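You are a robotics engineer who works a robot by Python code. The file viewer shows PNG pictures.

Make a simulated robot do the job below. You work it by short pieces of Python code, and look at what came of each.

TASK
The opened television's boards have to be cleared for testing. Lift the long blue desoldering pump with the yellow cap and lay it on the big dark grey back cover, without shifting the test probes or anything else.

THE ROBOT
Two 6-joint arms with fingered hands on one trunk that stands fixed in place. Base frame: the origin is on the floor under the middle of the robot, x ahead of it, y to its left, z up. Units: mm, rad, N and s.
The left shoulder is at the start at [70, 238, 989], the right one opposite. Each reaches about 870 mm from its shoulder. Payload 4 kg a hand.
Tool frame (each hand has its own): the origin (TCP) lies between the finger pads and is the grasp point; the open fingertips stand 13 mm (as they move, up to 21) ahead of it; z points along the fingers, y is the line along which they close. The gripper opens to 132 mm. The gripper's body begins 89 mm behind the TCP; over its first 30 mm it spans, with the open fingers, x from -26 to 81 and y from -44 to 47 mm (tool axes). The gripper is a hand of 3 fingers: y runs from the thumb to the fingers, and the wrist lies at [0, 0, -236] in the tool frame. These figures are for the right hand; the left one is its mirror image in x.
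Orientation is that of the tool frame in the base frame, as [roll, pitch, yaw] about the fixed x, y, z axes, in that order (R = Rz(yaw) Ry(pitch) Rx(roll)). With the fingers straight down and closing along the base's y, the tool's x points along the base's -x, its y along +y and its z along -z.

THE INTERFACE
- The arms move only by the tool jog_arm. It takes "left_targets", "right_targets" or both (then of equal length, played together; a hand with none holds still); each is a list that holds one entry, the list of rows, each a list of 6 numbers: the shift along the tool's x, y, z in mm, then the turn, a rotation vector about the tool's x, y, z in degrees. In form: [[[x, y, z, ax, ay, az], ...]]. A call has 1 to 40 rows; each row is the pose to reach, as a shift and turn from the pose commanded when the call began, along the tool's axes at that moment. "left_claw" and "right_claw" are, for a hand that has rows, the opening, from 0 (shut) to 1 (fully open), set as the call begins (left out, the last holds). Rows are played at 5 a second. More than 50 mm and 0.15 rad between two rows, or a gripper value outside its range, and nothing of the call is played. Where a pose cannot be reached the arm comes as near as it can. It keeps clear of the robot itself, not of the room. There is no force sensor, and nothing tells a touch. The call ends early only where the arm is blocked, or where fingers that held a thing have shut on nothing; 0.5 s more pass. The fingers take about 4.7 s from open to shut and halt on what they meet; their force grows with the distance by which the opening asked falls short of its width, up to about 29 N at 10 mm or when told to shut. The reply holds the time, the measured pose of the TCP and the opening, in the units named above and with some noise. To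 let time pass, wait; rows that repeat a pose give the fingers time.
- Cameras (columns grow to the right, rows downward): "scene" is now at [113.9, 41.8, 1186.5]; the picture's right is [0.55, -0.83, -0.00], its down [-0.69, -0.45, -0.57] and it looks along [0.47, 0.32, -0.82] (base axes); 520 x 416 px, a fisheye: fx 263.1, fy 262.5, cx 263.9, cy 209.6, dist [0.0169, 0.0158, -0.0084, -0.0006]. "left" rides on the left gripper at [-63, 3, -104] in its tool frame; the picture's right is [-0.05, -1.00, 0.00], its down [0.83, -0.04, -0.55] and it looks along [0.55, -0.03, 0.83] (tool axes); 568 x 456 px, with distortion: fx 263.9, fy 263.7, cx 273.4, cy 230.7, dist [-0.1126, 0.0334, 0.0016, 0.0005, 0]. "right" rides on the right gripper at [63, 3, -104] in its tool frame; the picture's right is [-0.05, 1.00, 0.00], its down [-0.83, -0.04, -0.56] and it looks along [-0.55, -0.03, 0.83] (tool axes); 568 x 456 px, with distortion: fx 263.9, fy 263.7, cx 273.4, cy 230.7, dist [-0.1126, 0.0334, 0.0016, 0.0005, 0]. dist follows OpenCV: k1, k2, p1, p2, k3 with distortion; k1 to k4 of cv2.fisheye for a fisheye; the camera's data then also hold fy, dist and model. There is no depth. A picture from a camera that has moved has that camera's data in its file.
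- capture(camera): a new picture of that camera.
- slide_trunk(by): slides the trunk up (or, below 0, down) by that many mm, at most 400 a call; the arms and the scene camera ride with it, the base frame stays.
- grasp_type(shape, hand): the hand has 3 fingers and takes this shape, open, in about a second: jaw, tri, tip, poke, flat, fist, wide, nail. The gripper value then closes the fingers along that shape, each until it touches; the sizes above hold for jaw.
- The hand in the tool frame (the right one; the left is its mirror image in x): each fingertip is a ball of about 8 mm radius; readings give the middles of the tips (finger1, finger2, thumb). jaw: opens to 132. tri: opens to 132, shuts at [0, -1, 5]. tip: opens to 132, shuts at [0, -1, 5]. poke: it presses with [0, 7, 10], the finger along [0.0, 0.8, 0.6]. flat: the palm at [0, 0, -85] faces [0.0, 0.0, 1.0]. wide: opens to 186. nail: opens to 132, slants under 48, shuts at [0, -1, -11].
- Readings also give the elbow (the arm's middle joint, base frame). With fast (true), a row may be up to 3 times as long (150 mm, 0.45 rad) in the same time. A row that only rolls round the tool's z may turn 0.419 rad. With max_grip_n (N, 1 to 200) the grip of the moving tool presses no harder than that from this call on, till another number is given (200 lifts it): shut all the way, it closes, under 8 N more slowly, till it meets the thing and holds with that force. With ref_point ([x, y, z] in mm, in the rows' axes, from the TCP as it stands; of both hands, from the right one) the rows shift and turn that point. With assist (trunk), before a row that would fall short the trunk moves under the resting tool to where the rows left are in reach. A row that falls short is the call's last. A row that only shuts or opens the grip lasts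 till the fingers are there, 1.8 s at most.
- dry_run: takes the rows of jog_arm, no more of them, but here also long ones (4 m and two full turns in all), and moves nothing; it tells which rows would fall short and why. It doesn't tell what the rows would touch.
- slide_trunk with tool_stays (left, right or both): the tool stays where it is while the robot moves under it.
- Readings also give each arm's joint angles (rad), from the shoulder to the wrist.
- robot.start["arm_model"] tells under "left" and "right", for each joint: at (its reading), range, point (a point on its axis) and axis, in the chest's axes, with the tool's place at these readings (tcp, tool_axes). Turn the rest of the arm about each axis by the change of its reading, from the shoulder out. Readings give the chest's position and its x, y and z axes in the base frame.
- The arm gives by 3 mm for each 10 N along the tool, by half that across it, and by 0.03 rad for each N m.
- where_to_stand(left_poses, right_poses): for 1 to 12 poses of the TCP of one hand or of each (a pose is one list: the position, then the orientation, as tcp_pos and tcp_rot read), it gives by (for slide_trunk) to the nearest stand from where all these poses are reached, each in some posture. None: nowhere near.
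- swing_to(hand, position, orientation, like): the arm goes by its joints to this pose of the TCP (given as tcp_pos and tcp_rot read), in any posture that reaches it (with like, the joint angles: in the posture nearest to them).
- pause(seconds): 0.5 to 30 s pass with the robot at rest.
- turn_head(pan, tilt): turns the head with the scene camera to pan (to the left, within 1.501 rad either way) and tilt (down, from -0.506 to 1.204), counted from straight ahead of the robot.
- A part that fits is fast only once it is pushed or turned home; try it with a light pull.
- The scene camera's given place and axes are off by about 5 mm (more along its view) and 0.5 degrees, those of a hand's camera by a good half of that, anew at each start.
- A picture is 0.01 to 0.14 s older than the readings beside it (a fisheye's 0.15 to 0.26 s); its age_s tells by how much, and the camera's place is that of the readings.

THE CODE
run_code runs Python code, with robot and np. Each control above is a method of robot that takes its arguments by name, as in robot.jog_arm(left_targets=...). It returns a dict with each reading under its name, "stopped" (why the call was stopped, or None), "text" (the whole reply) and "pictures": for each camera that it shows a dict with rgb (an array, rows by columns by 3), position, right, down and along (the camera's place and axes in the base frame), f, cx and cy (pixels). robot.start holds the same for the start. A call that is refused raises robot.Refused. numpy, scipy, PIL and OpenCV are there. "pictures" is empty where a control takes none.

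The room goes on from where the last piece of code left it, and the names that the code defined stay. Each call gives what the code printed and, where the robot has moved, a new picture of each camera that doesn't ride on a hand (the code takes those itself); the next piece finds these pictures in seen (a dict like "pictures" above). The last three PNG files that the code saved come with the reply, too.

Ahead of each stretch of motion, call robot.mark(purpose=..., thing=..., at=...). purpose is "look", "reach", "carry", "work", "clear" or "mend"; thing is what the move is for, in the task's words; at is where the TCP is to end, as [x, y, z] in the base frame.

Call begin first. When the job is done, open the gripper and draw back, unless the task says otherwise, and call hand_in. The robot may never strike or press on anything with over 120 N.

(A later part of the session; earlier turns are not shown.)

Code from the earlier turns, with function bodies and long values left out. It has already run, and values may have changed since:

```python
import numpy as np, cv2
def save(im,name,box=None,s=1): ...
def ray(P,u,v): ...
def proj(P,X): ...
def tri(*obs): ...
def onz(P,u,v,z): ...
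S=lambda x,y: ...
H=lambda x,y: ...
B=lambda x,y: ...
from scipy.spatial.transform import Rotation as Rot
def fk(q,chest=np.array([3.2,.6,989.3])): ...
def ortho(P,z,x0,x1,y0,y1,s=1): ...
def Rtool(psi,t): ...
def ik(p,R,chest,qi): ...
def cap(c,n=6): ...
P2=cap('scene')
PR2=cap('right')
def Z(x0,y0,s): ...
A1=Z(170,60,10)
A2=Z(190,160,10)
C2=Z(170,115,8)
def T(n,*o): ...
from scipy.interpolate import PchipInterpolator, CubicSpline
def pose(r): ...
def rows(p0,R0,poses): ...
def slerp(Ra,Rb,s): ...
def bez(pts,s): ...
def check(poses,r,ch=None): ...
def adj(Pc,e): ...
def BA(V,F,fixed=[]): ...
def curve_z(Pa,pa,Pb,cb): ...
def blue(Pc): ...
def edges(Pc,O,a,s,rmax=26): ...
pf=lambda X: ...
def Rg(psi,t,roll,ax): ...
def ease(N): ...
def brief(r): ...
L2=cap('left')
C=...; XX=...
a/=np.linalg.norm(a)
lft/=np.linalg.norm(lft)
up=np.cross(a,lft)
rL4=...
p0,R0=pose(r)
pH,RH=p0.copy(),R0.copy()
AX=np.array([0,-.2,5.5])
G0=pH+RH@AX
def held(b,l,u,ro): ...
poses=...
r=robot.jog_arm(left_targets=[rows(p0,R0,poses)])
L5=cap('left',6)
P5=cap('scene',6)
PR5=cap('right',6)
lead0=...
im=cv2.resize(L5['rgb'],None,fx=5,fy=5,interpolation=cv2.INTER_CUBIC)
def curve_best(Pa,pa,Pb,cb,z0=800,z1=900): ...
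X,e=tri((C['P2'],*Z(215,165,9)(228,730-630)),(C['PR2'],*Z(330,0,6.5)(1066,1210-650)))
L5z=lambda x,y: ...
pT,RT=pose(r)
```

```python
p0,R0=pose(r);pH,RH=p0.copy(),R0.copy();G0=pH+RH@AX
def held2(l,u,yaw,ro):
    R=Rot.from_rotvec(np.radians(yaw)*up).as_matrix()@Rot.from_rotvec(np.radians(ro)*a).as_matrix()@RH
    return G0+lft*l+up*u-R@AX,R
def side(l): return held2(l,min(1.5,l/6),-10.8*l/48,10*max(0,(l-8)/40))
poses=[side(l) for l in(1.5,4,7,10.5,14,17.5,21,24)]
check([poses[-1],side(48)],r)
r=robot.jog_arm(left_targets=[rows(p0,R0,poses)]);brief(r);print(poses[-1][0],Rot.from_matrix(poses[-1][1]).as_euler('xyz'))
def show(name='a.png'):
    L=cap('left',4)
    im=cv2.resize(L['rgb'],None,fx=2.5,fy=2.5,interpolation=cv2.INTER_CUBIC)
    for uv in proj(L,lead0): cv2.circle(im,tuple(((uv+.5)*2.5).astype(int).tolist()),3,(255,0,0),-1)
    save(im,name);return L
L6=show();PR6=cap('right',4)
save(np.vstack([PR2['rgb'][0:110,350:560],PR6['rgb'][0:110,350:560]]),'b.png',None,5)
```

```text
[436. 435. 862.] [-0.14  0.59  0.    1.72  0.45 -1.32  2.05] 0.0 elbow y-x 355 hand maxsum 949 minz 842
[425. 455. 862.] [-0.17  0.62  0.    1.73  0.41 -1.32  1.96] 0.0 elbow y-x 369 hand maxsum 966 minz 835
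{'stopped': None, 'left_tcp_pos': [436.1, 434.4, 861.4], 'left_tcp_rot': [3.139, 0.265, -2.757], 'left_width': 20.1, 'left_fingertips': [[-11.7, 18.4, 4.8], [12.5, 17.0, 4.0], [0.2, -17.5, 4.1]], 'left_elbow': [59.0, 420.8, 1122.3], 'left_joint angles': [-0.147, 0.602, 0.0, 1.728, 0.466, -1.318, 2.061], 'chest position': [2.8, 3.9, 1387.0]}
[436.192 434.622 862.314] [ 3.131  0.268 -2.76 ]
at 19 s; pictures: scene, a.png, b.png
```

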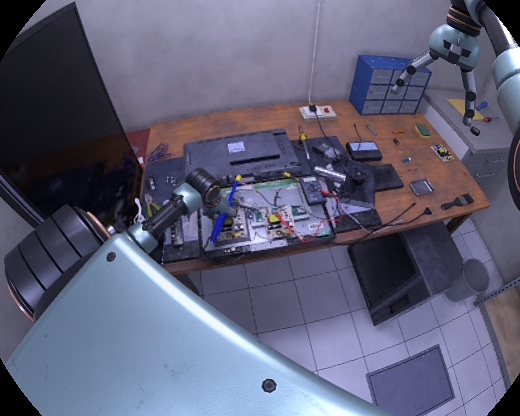

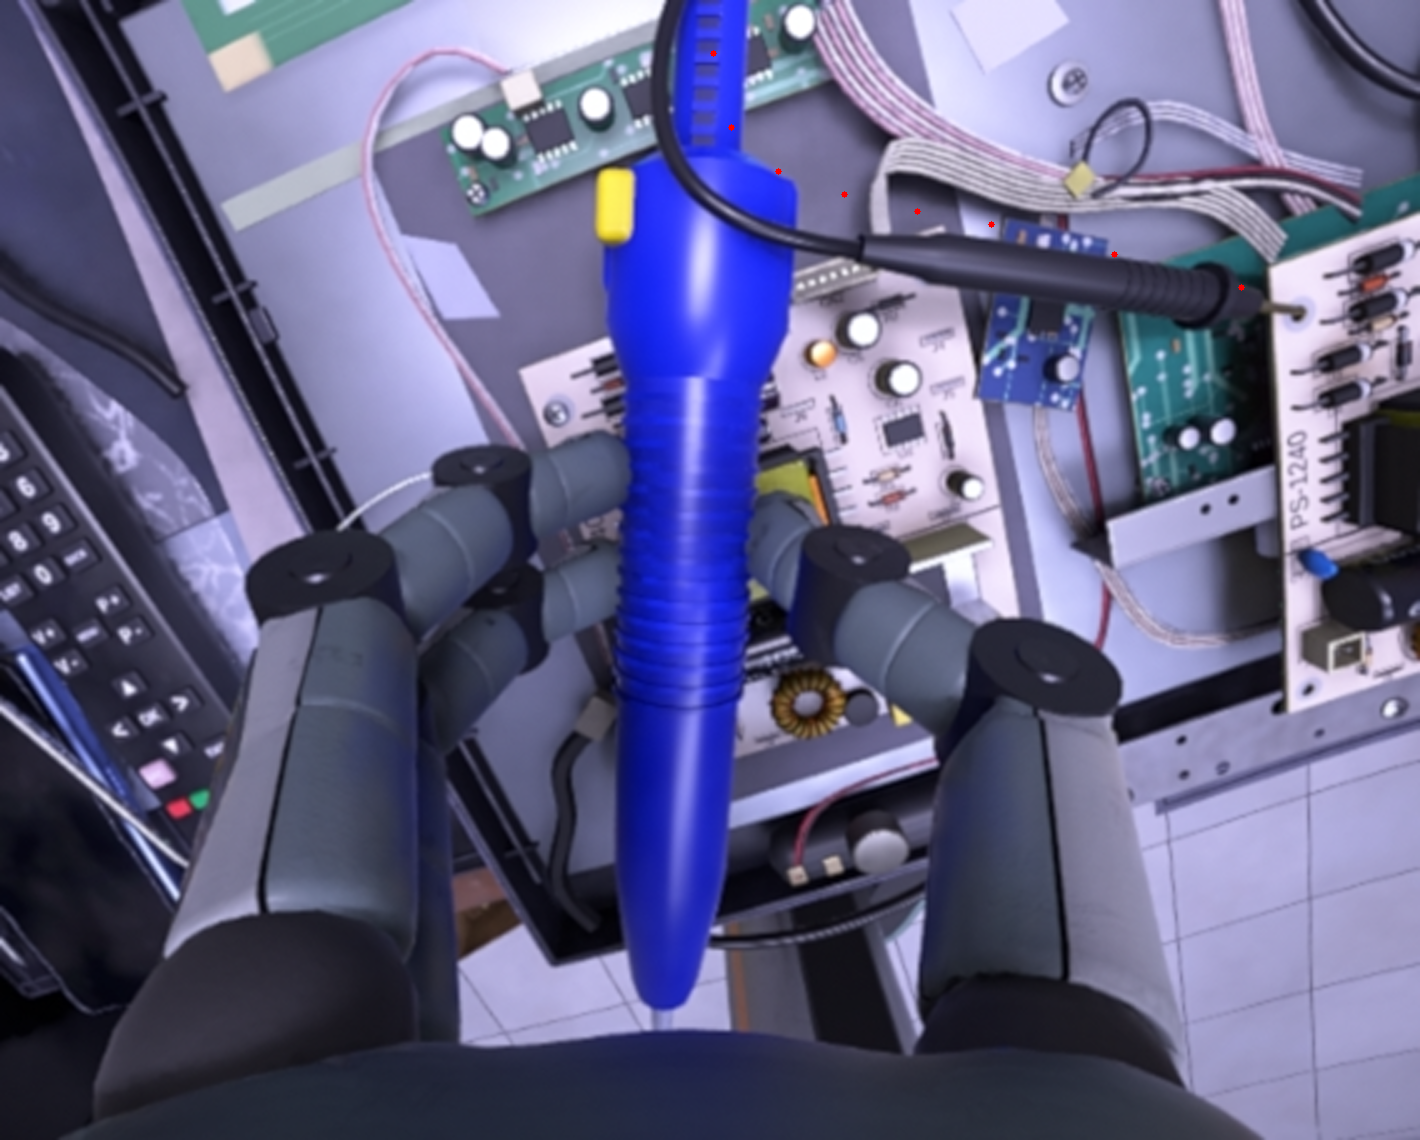

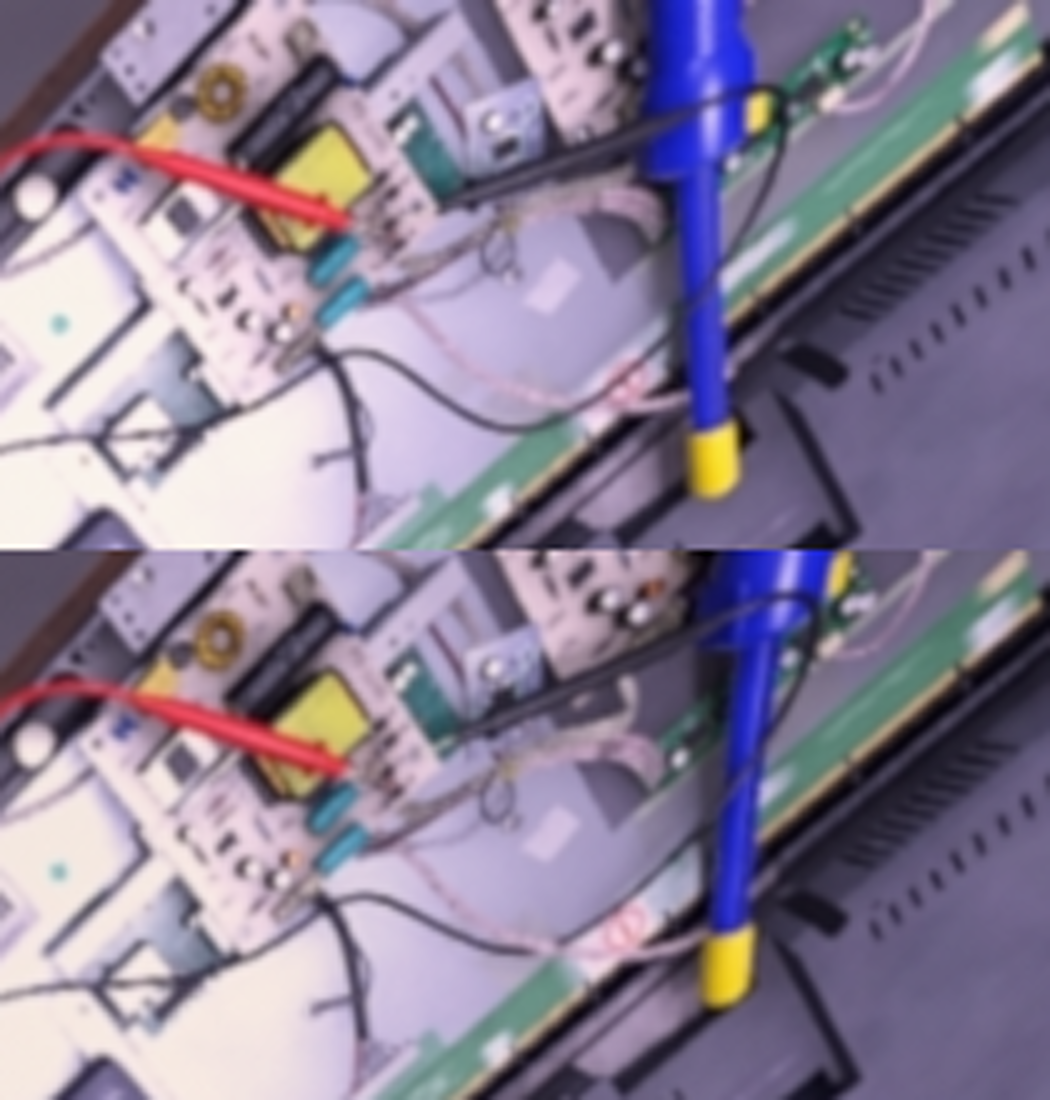

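```python
p0,R0=pose(r);pH,RH=p0.copy(),R0.copy();G0=pH+RH@AX
aT=pose(rL4)[1].T@a   # pump axis in the tool frame
an=RH@aT;ln=np.cross([0,0,1],an);ln/=np.linalg.norm(ln);un_=np.cross(an,ln)
def held3(l,u,yaw,ro):
    R=Rot.from_rotvec(np.radians(yaw)*un_).as_matrix()@Rot.from_rotvec(np.radians(ro)*an).as_matrix()@RH
    return G0+ln*l+un_*u-R@AX,R
poses=[held3(l,min(1,l/4),-7.2*l/34,ro) for l,ro in[(1,2),(2.5,4.5),(5,7),(8,9.5),(11,12),(14.5,14),(18,15.5),(21.5,16.5),(25,17),(28.5,17),(31.5,17),(34,17)]]
check([poses[6],poses[-1]],r)
r=robot.jog_arm(left_targets=[rows(p0,R0,poses)]);brief(r);print(poses[-1][0],Rot.from_matrix(poses[-1][1]).as_euler('xyz'))
L7=show();PR7=cap('right',4);rL7=r
save(np.vstack([PR2['rgb'][0:110,350:560],PR7['rgb'][0:110,350:560]]),'b.png',None,5)
```

```text
[430. 450. 862.] [-0.1   0.45  0.    1.72  0.11 -1.45  1.91] 0.0 elbow y-x 309 hand maxsum 963 minz 825
[424. 465. 862.] [-0.13  0.51  0.    1.73  0.15 -1.41  1.87] 0.0 elbow y-x 333 hand maxsum 976 minz 823
{'stopped': None, 'left_tcp_pos': [423.4, 463.2, 862.3], 'left_tcp_rot': [2.836, 0.243, -2.984], 'left_width': 20.0, 'left_fingertips': [[-12.1, 16.7, 5.2], [12.5, 15.9, 5.3], [0.2, -17.5, 4.1]], 'left_elbow': [61.9, 393.4, 1107.3], 'left_joint angles': [-0.136, 0.51, 0.0, 1.737, 0.147, -1.422, 1.871], 'chest position': [2.8, 3.6, 1387.0]}
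[423.58  464.629 862.24 ] [ 2.844  0.25  -2.981]
at 22 s; pictures: scene, a.png, b.png
```

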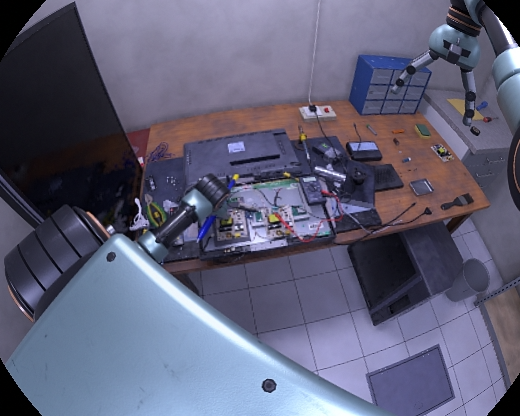

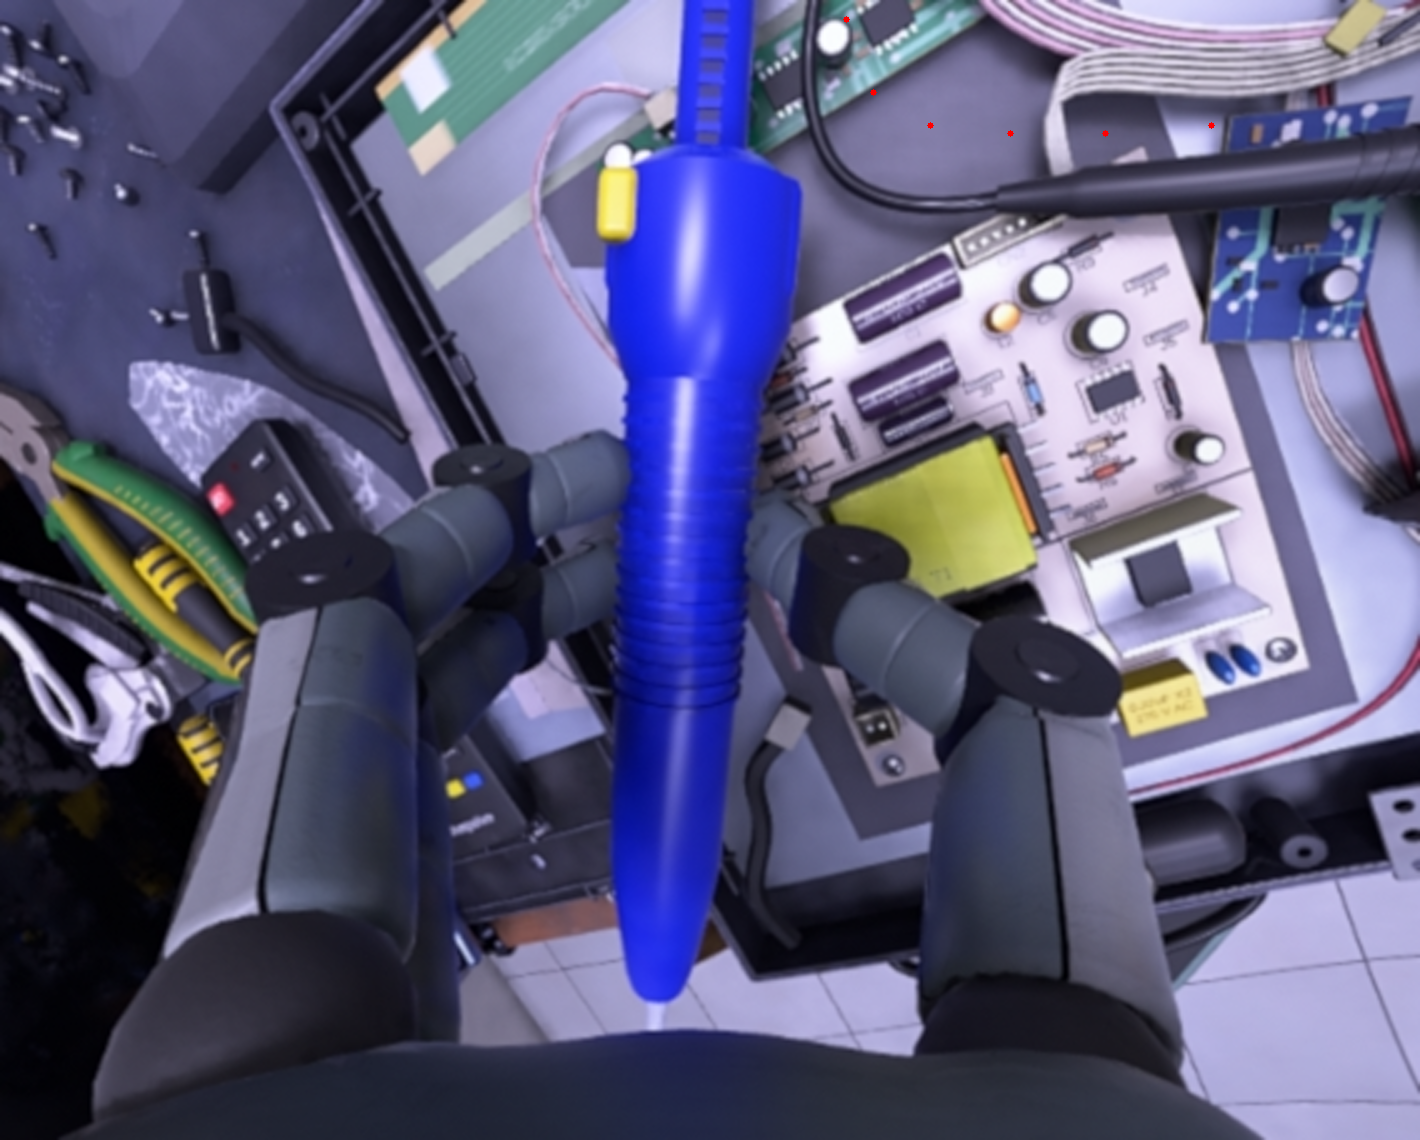

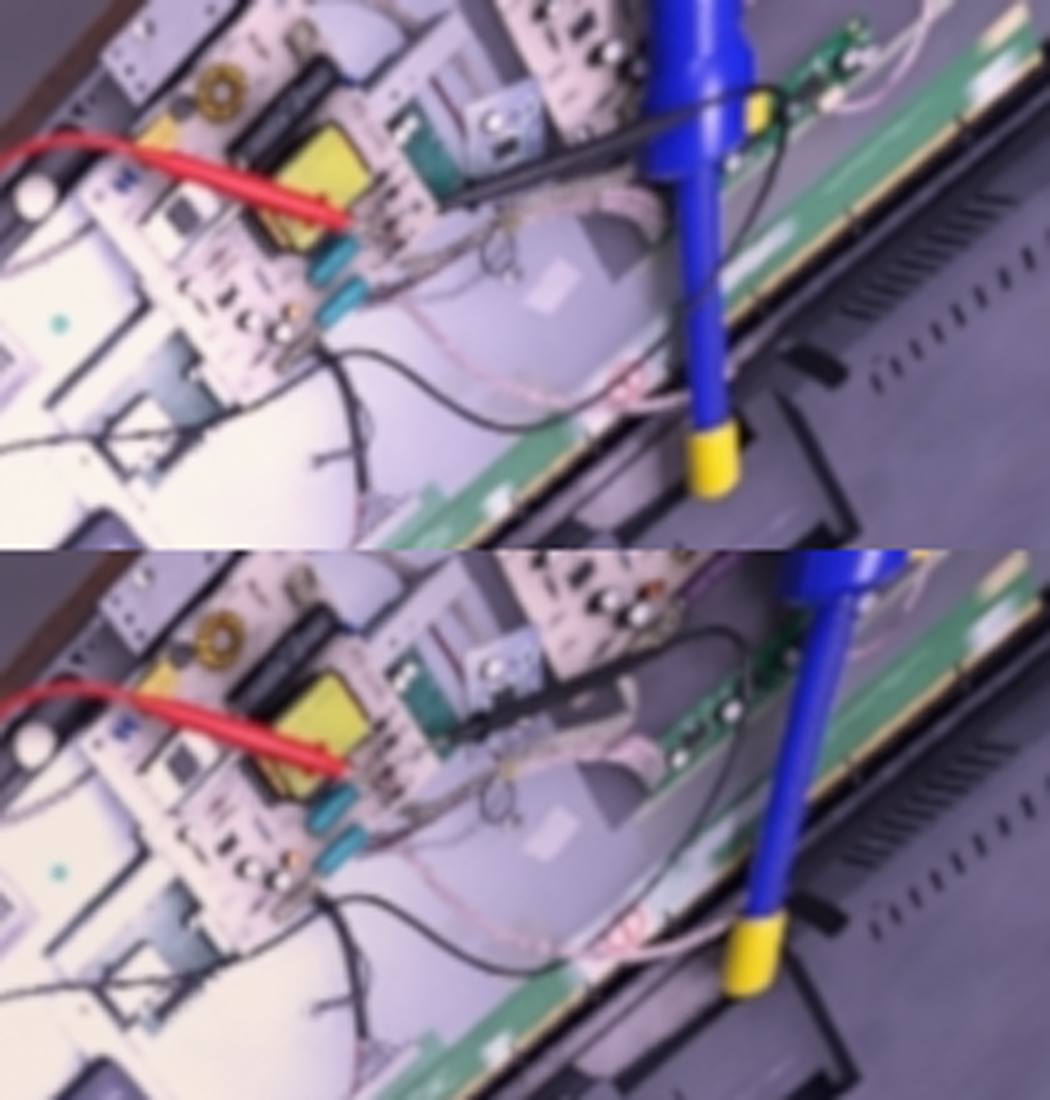

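```python
def corr(Pn,ref_raw,ref_adj):
    Rr=np.stack([ref_raw[k] for k in('right','down','along')],1);Ra=np.stack([ref_adj[k] for k in('right','down','along')],1)
    return adj(Pn,np.r_[Rr.T@(ref_adj['position']-ref_raw['position']),Rot.from_matrix(Rr.T@Ra).as_rotvec()])
cL=lambda p:corr(p,L2,C['L2']);cR=lambda p:corr(p,PR2,C['PR2']);cS=lambda p:corr(p,P2,C['P2'])
Rz7=lambda x,y:Z(350,0,5)(x,y-550)
curve_best(cL(L7),[B(870,192),B(825,150),B(810,70)],cR(PR7),[Rz7(*p) for p in[(450,738),(560,690),(660,648),(710,631),(740,640),(750,690),(728,770),(680,860),(620,930)]],815,880)
for z in(830,840,850): print('tail at',onz(cL(L7),*B(997,200),z),'was',XX['tail'])
p0,R0=pose(r);an=R0@aT;print('axis now',an,np.degrees(np.arctan2(an[1],an[0])))
def Rplace(psi,ro):
    ax=np.array([np.cos(np.radians(psi)),np.sin(np.radians(psi)),0])
    R=Rg(psi,20,ro,ax);c=R@aT
    return Rot.from_rotvec(np.cross(c,ax)).as_matrix()@R
for psi in(-10,-15,-20):
  RP=Rplace(psi,9);GP=np.array([647,633,851.]);pP=GP-RP@AX
  for dz in(0,80,120,160):
    q,e=ik(pP,RP,np.array(r['chest position'])-[0,0,dz],r['left_joint angles']);print(psi,dz,q.round(2),round(e,1))
```

```text
[491.9 455.8 832.5] [173.   23.7 -17.3] 0.1 830.5 834.0
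[497.9 467.1 829. ] [183.9  30.9 -19.9] 0.1 827.5 830.0
[511.2 474.7 828.5] [199.2  31.3 -19.1] 0.0 827.0 830.5
tail at [497.  432.9 830. ] was [502.341 423.713 864.946]
tail at [494.6 433.6 840. ] was [502.341 423.713 864.946]
tail at [492.2 434.2 850. ] was [502.341 423.713 864.946]
axis now [ 0.962  0.26  -0.083] 15.1025486615699
-10 0 [ 0.86  0.56  0.    0.19  0.55 -0.7   0.67] 40.5
-10 80 [ 1.    0.6   0.    0.19  0.49 -0.9   0.68] 13.9
-10 120 [ 1.08  0.62  0.    0.19  0.45 -1.    0.68] 4.0
-10 160 [ 1.    0.65  0.    0.44  0.47 -1.19  0.76] 0.0
-15 0 [ 0.86  0.56  0.    0.19  0.6  -0.71  0.55] 42.7
-15 80 [ 1.    0.61  0.    0.19  0.53 -0.91  0.56] 16.2
-15 120 [ 1.07  0.63  0.    0.19  0.49 -1.01  0.57] 6.4
-15 160 [ 1.06  0.65  0.    0.34  0.48 -1.16  0.62] 0.0
-20 0 [ 0.86  0.57  0.    0.19  0.64 -0.72  0.44] 45.2
-20 80 [ 1.    0.62  0.    0.19  0.57 -0.92  0.46] 19.0
-20 120 [ 1.07  0.64  0.    0.19  0.53 -1.02  0.47] 9.2
-20 160 [ 1.15  0.65  0.    0.19  0.48 -1.11  0.47] 1.5
at 22 s; pictures: none, as the robot has not moved
```

```python
RP=Rplace(-12,9);p0,R0=pose(r);p1=np.array([626,614,925.])-RP@AX
poses=[]
for s in ease(16):
    k=np.clip((s-.15)/.85,0,1);k=k*k*(3-2*k)
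    poses.append((bez([p0,p0+[6,2,62],[520,520,945],p1],s),slerp(R0,RP,k)))
check(poses[::2]+poses[-1:],r)
rw=rows(p0,R0,poses);d=robot.dry_run(left_targets=[rw])['text'];print(d)
q=np.array(r['left_joint angles']);mx=0
for p,R in poses:
    q,e=ik(p,R,np.array(r['chest position']),q);el=fk(q,np.array(r['chest position']))[2][3];mx=max(mx,el[1]-el[0])
assert 'every row is in reach' in d and mx<370
robot.mark(purpose='carry',thing='long blue desoldering pump with the yellow cap',at=[645,633,856])
r=robot.jog_arm(left_targets=[rw]);brief(r);print(p1)
L8=cap('left',5);rL8=r;save(L8['rgb'],'a.png',None,2.5);P8=cap('scene',4);PR8=cap('right',4)
save(P8['rgb'],'b.png',(170,115,320,255),7);save(PR8['rgb'],'c.png',(380,0,568,220),5)
```

```text
[424. 464. 869.] [-0.13  0.51  0.    1.74  0.15 -1.44  1.87] 0.0 elbow y-x 331 hand maxsum 975 minz 830
[430. 467. 885.] [-0.11  0.54  0.    1.76  0.18 -1.48  1.87] 0.0 elbow y-x 333 hand maxsum 985 minz 846
[445. 476. 903.] [-0.07  0.58  0.    1.76  0.23 -1.5   1.84] 0.0 elbow y-x 333 hand maxsum 1010 minz 864
[470. 493. 919.] [-0.01  0.65  0.    1.7   0.35 -1.45  1.75] 0.0 elbow y-x 335 hand maxsum 1057 minz 882
[505. 517. 930.] [ 0.08  0.7   0.    1.57  0.49 -1.36  1.56] 0.0 elbow y-x 326 hand maxsum 1122 minz 894
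[545. 547. 934.] [ 0.23  0.71  0.    1.35  0.59 -1.28  1.3 ] 0.0 elbow y-x 292 hand maxsum 1196 minz 901
[583. 578. 934.] [ 0.44  0.67  0.    1.04  0.62 -1.22  1.04] 0.0 elbow y-x 236 hand maxsum 1266 minz 902
[613. 604. 932.] [ 0.68  0.63  0.    0.67  0.59 -1.12  0.82] 0.0 elbow y-x 172 hand maxsum 1323 minz 899
[624. 614. 930.] [ 0.85  0.61  0.    0.42  0.55 -1.03  0.71] 0.0 elbow y-x 137 hand maxsum 1344 minz 898
every row is in reach
left fingertips at the last pose, as now bent (base frame): [[639.0, 628.0, 934.0], [618.0, 634.0, 926.0], [621.0, 597.0, 925.0]]
{'stopped': None, 'left_tcp_pos': [623.7, 615.8, 929.9], 'left_tcp_rot': [2.973, 0.346, 2.874], 'left_width': 20.0, 'left_fingertips': [[-12.1, 16.7, 5.2], [12.5, 15.9, 5.3], [0.2, -17.5, 4.1]], 'left_elbow': [277.5, 427.1, 1232.2], 'left_joint angles': [0.81, 0.625, 0.0, 0.482, 0.572, -1.051, 0.728], 'chest position': [4.9, 3.1, 1387.6]}
[624.067 613.793 930.149]
at 26 s; pictures: scene, a.png, b.png, c.png
```

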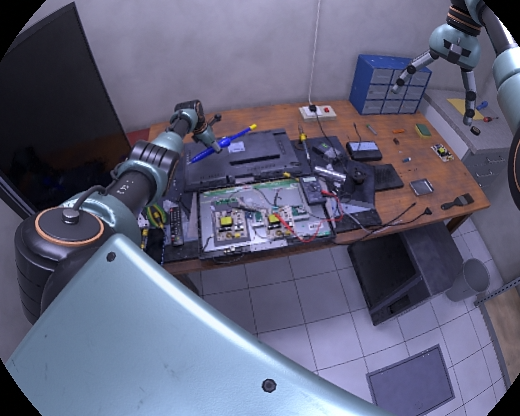

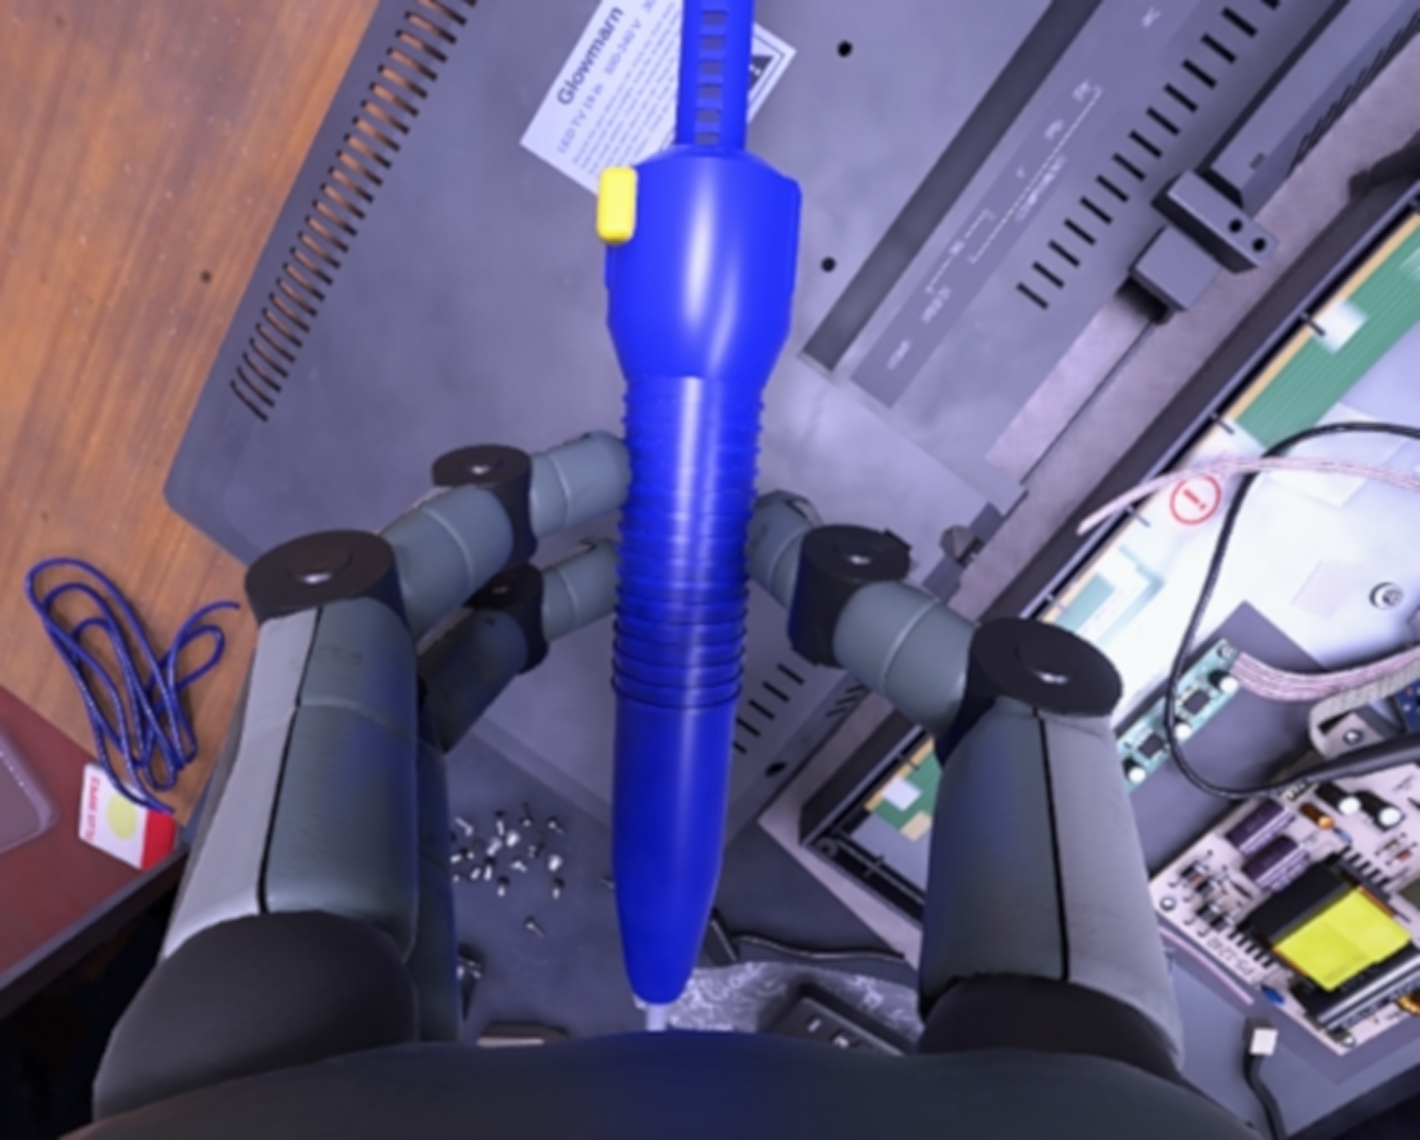

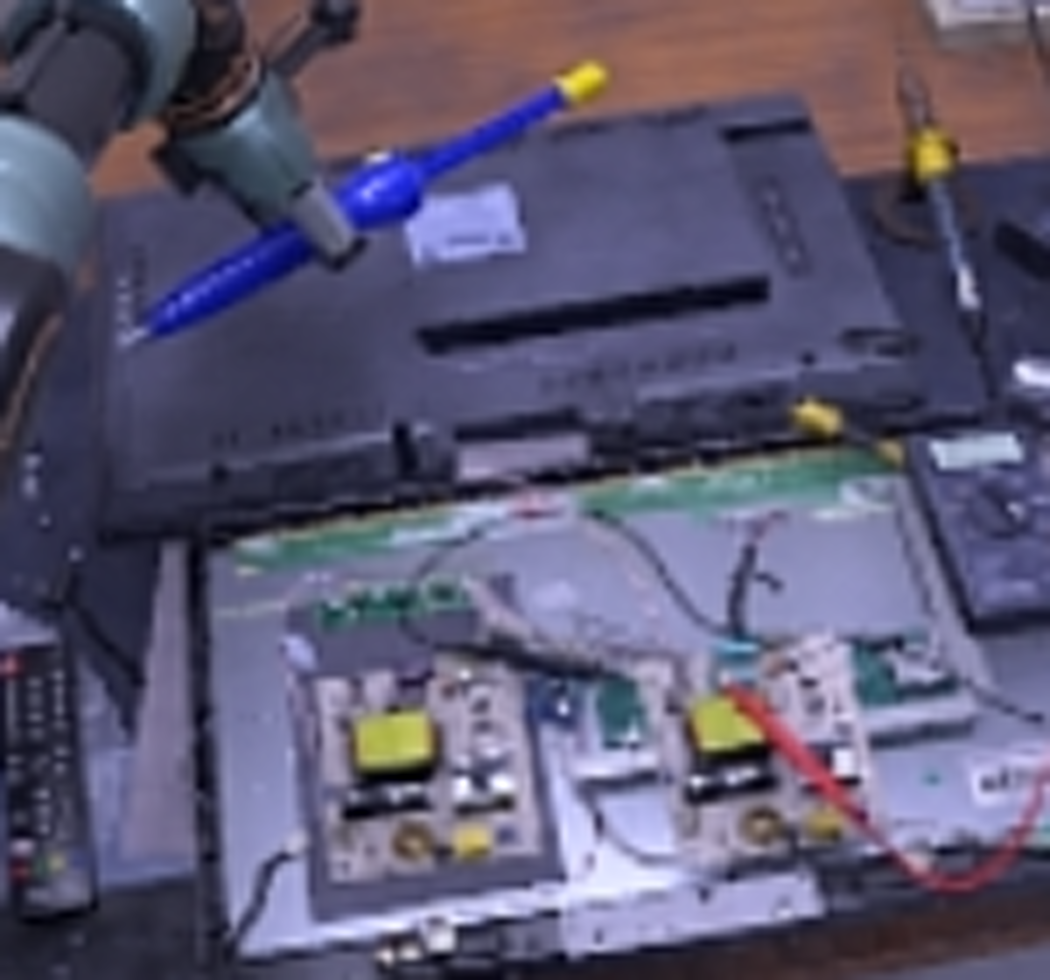

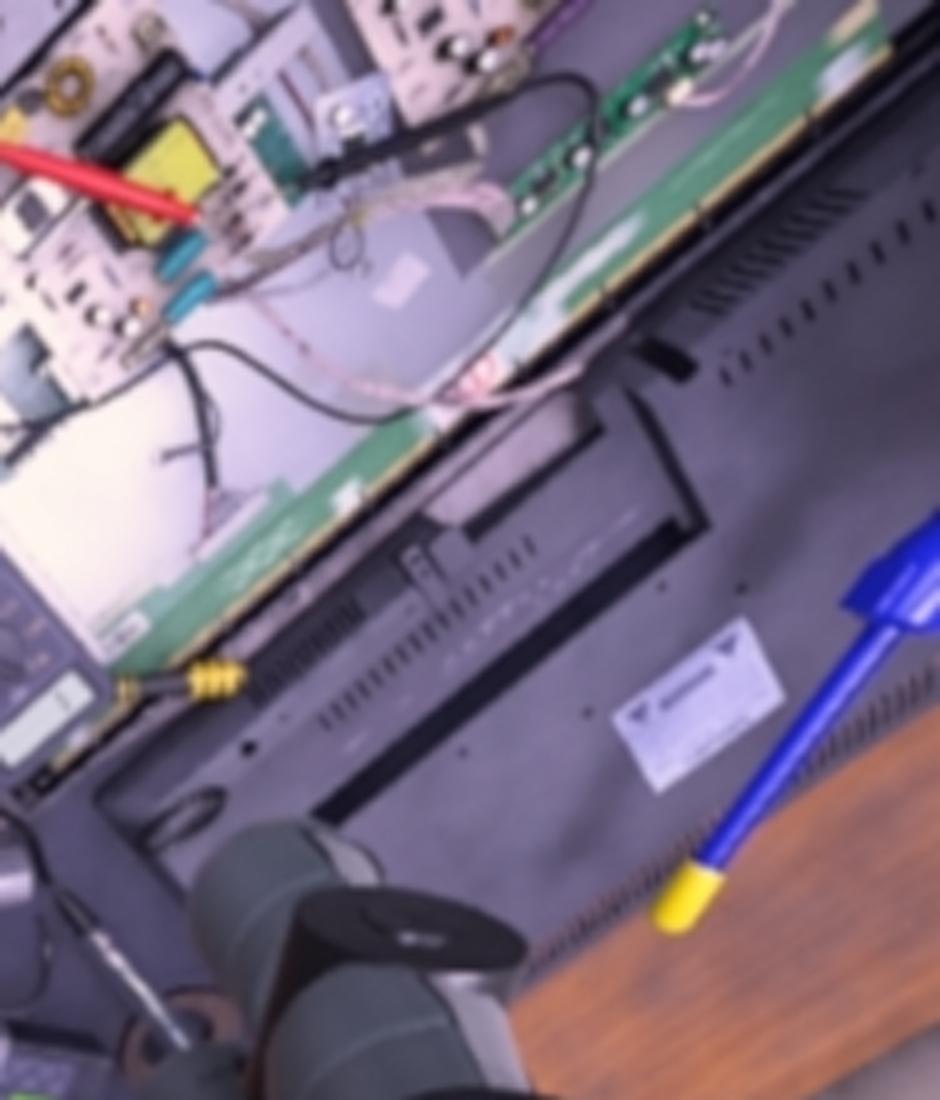

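```python
R8=Z(380,0,5)
for n,l,rr,s1,s2 in[('lab FL',(520,143),(787,699),(432,181),(464,232)),('lab NR',(797,49),(611,718),(543,205),(601,286)),('step',(799,354),(709,524),(436,253),(478,380))]:
    T(n,(cL(L8),*B(*l)),(cR(PR8),*R8(*rr)));T(n+' all',(cL(L8),*B(*l)),(cR(PR8),*R8(*rr)),(C['P'],*S(*s1)),(C['P2'],*C2(*s2)))
T('h1',(cL(L8),*B(828,265)),(cR(PR8),*R8(662,587)));T('h2',(cL(L8),*B(844,48)),(cR(PR8),*R8(588,713)))
T('cap',(cS(P8),*Z(170,115,7)(583,82)),(cR(PR8),*R8(688,897)))
pT,RT=pose(r);print('cap expected',pT+RT@AX+RT@aT*189.5)
r=robot.slide_trunk(by=-170,tool_stays='left');brief(r)
L9=cap('left',4);P9=cap('scene',4);PR9=cap('right',4)
save(P9['rgb'],'a.png',(140,60,340,200),6);save(PR9['rgb'],'b.png',(380,0,568,220),5)
```

```text
lab FL [741.6 663.7 837. ] [1.0, 1.0]
lab FL all [741.1 662.2 838.7] [1.4, 1.1, 0.8, 1.5]
lab NR [749.9 576.1 835.1] [1.2, 1.2]
lab NR all [750.2 575.8 834.2] [1.4, 1.2, 0.4, 0.8]
step [660.9 588.  832. ] [2.2, 2.2]
step all [660.9 587.3 833.1] [2.2, 2.4, 0.9, 1.0]
h1 [686.9 575.7 834.3] [0.9, 0.9]
h2 [747.3 562.7 835.1] [1.2, 1.2]
cap [807.5 570.2 925.1] [0.0, 0.0]
cap expected [811.136 577.12  926.358]
{'stopped': None, 'left_tcp_pos': [622.2, 615.7, 932.2], 'left_tcp_rot': [2.974, 0.343, 2.874], 'left_width': 20.0, 'left_fingertips': [[-12.1, 16.7, 5.2], [12.5, 15.9, 5.3], [0.2, -17.5, 4.1]], 'left_elbow': [256.9, 458.5, 1081.5], 'left_joint angles': [0.806, 0.757, 0.0, 0.976, 0.606, -1.517, 0.925], 'chest position': [4.4, 2.1, 1219.5]}
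at 29 s; pictures: scene, a.png, b.png
```

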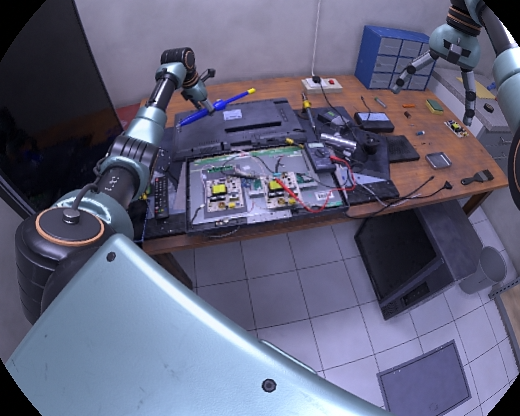

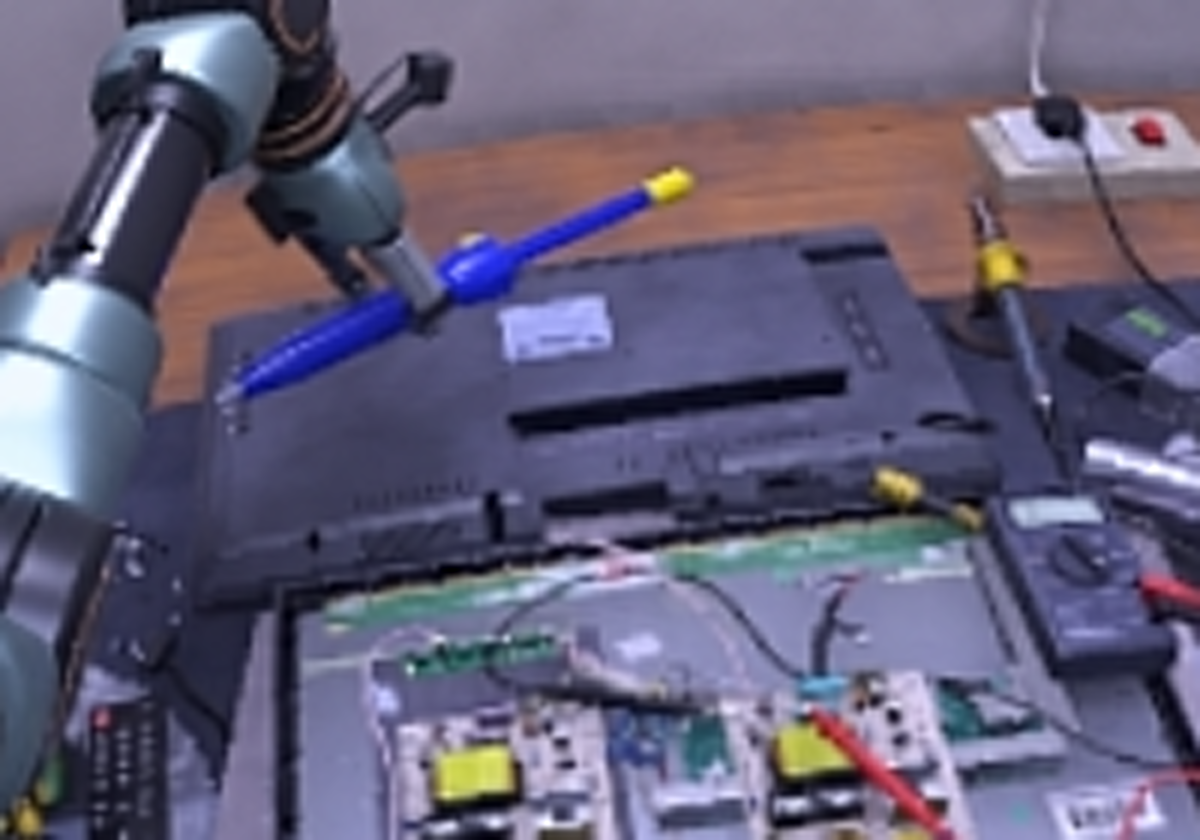

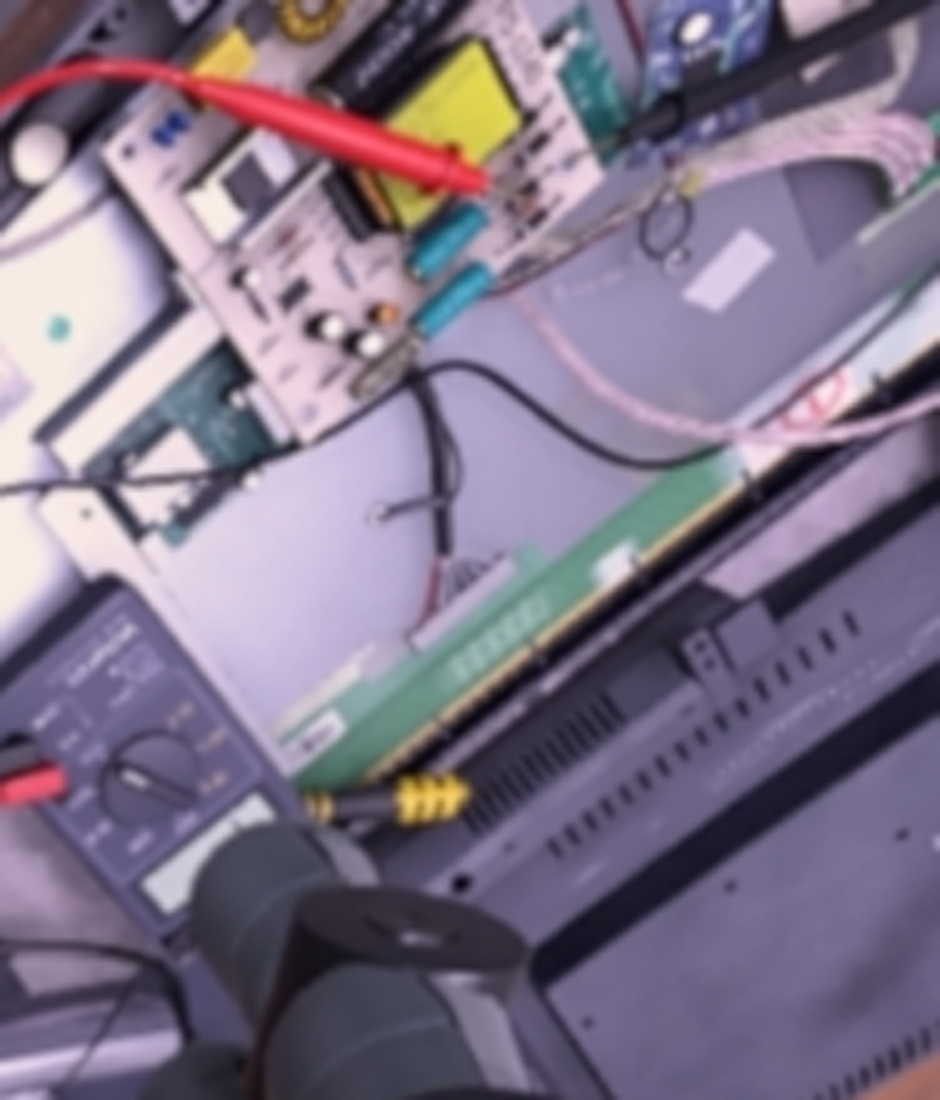

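```python
p0,R0=pose(r);GP=np.array([647,633,854.]);p1=GP-RP@AX
poses=[(bez([p0,p1+[0,0,45],p1],s),slerp(R0,RP,s)) for s in(.1,.25,.42,.58,.72,.83,.91,.965,1)]
rw=rows(p0,R0,poses);d=robot.dry_run(left_targets=[rw+rows(p0,R0,[(p1-[0,0,7],RP)])])['text'];print(d)
assert 'every row is in reach' in d
robot.mark(purpose='carry',thing='long blue desoldering pump with the yellow cap',at=(p1-[0,0,4]).round(1).tolist())
r=robot.jog_arm(left_targets=[rw]);brief(r);print(p1)
L10=cap('left',5);rL10=r;save(L10['rgb'],'a.png',None,2.5);P10=cap('scene',5)
save(P10['rgb'],'b.png',(165,80,285,160),10)
```

```text
every row is in reach
left fingertips at the last pose, as now bent (base frame): [[662.0, 646.0, 854.0], [641.0, 652.0, 846.0], [644.0, 615.0, 845.0]]
{'stopped': None, 'left_tcp_pos': [645.2, 632.5, 858.4], 'left_tcp_rot': [2.974, 0.344, 2.874], 'left_width': 19.9, 'left_fingertips': [[-12.1, 16.7, 5.2], [12.5, 15.9, 5.3], [0.2, -17.5, 4.1]], 'left_elbow': [294.4, 437.9, 1097.9], 'left_joint angles': [0.955, 0.667, 0.0, 0.543, 0.504, -1.244, 0.754], 'chest position': [4.5, 2.0, 1219.6]}
[645.067 632.793 859.149]
at 32 s; pictures: scene, a.png, b.png
```

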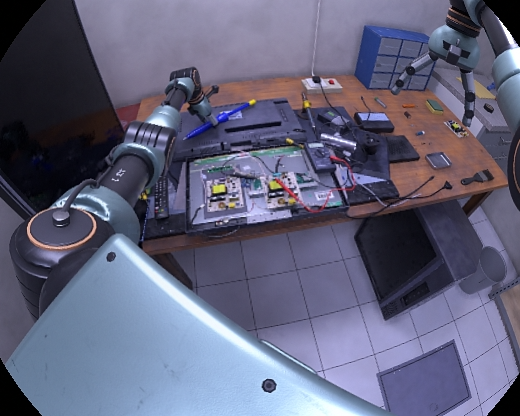

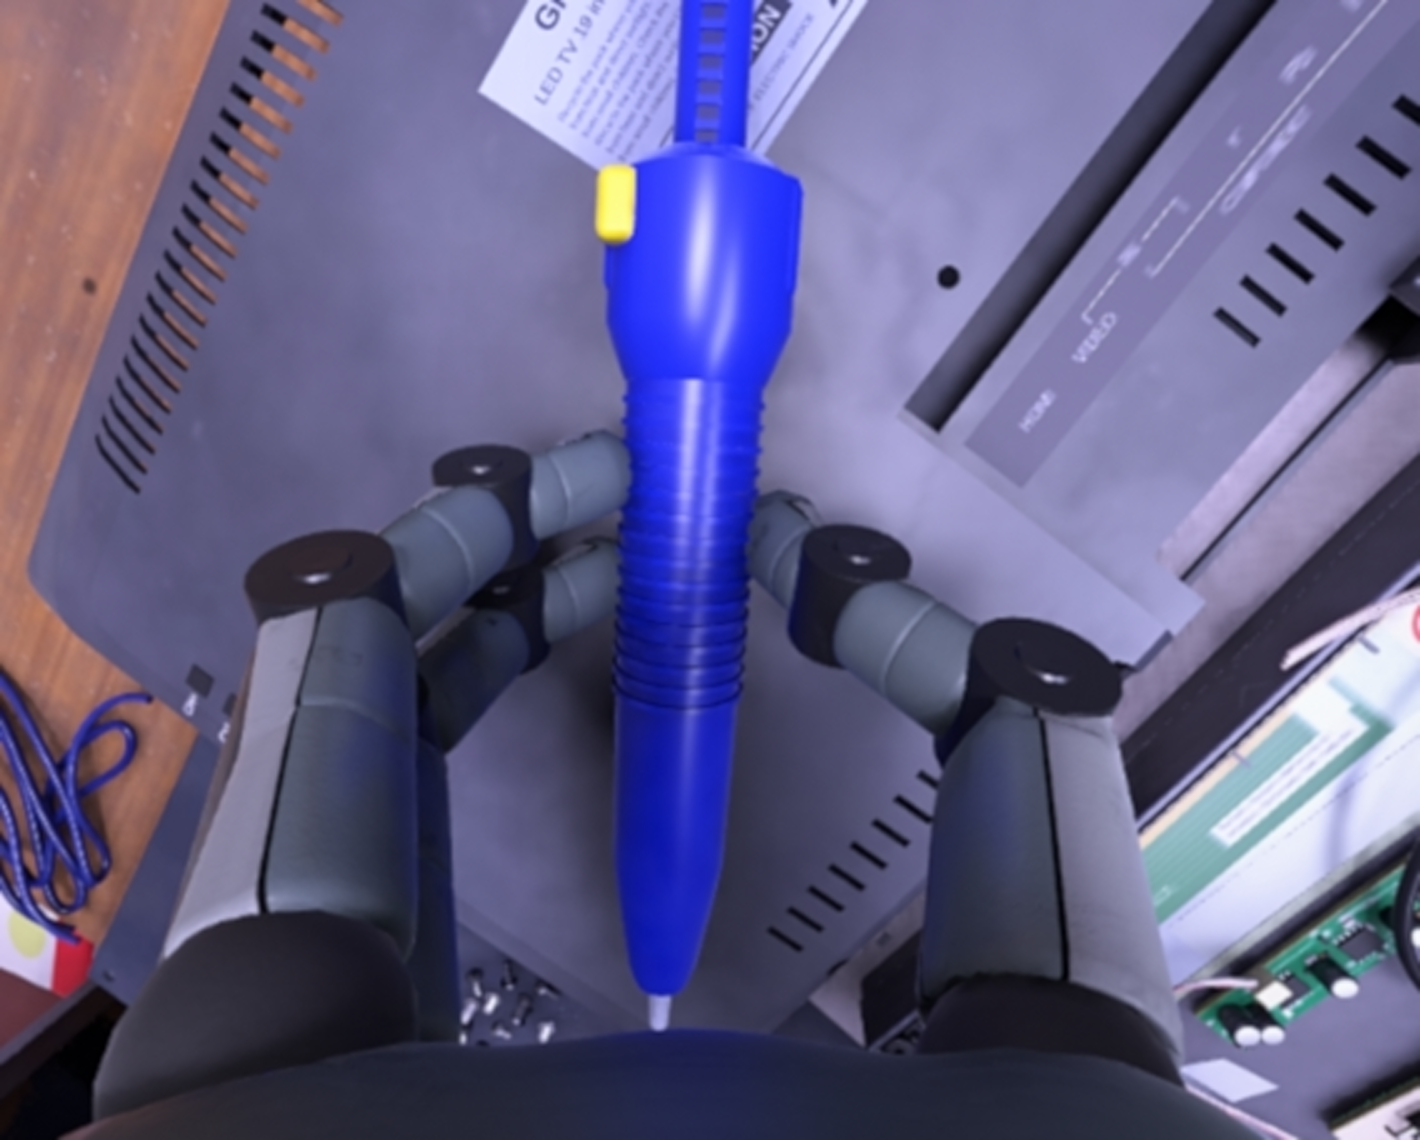

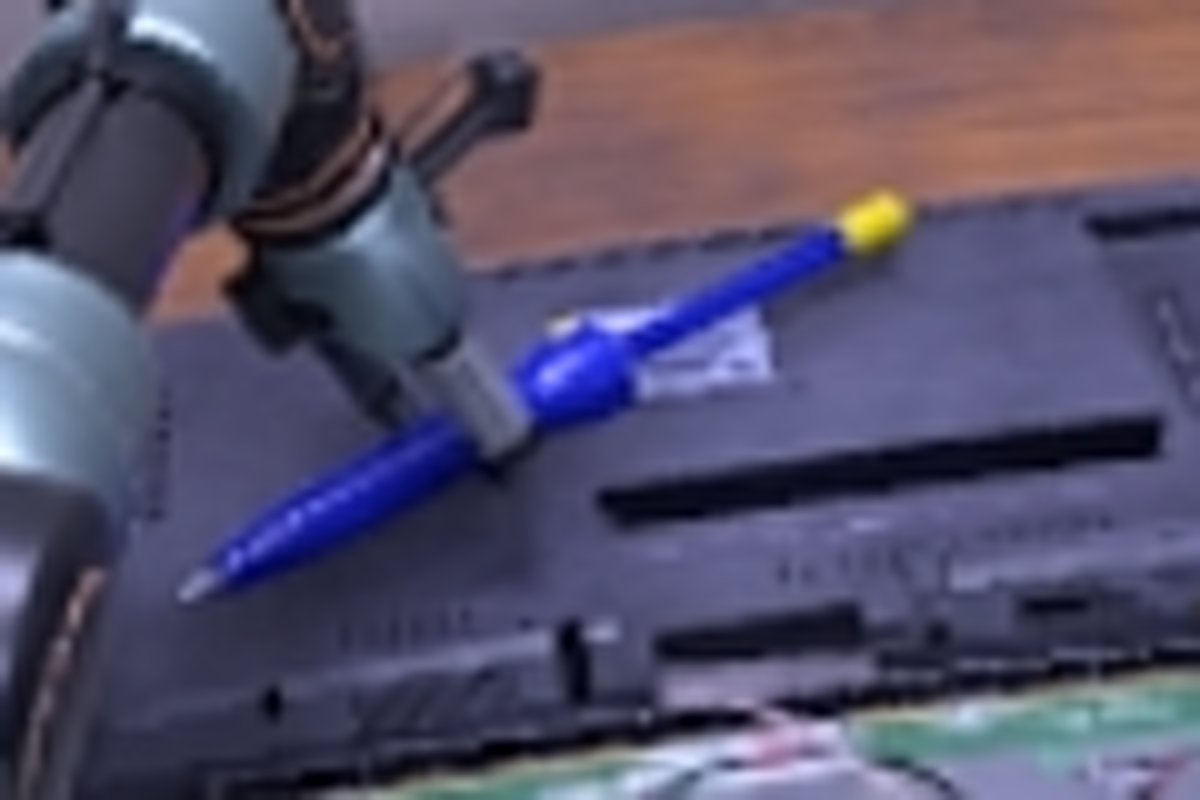

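```python
for n,l8,l10 in[('lab FL',(520,143),(479,91)),('h1',(828,265),(948,277)),('step',(799,354),(899,409)),('vent',(1032,296),(1236,327)),('farvent',(266,418),(138,491)),('corner',(1027,492),(1205,603))]:
    T(n,(cL(L8),*B(*l8)),(cL(L10),*B(*l10)))
pT,RT=pose(r);print('axis',pT+RT@AX,'tips',[(pT+RT@np.array(f)).round(1) for f in r['left_fingertips']])
print('open tips',[(pT+RT@np.array(f)).round(1) for f in[[-12,31,5],[12,31,5],[0,-32,4]]])
save(np.hstack([L9['rgb'][40:420,225:335],L10['rgb'][40:420,225:335]]),'a.png',None,3.5)
```

```text
lab FL [751.3 669.6 819. ] [0.3, 0.3]
h1 [686.9 576.2 838.2] [0.2, 0.2]
step [662.9 587.9 835.8] [0.2, 0.2]
vent [670.7 512.  821.3] [0.3, 0.3]
farvent [676.5 783.  831.5] [0.6, 0.6]
corner [608.  516.7 817.4] [0.0, 0.0]
axis [647.165 632.708 853.263] tips [array([661.5, 646. , 860.3]), array([639.1, 651.4, 851.8]), array([642.9, 615.9, 851.8])]
open tips [array([664.3, 659.8, 862.7]), array([642.5, 665.8, 854.6]), array([640.1, 601.9, 849.7])]
at 32 s; pictures: a.png
```

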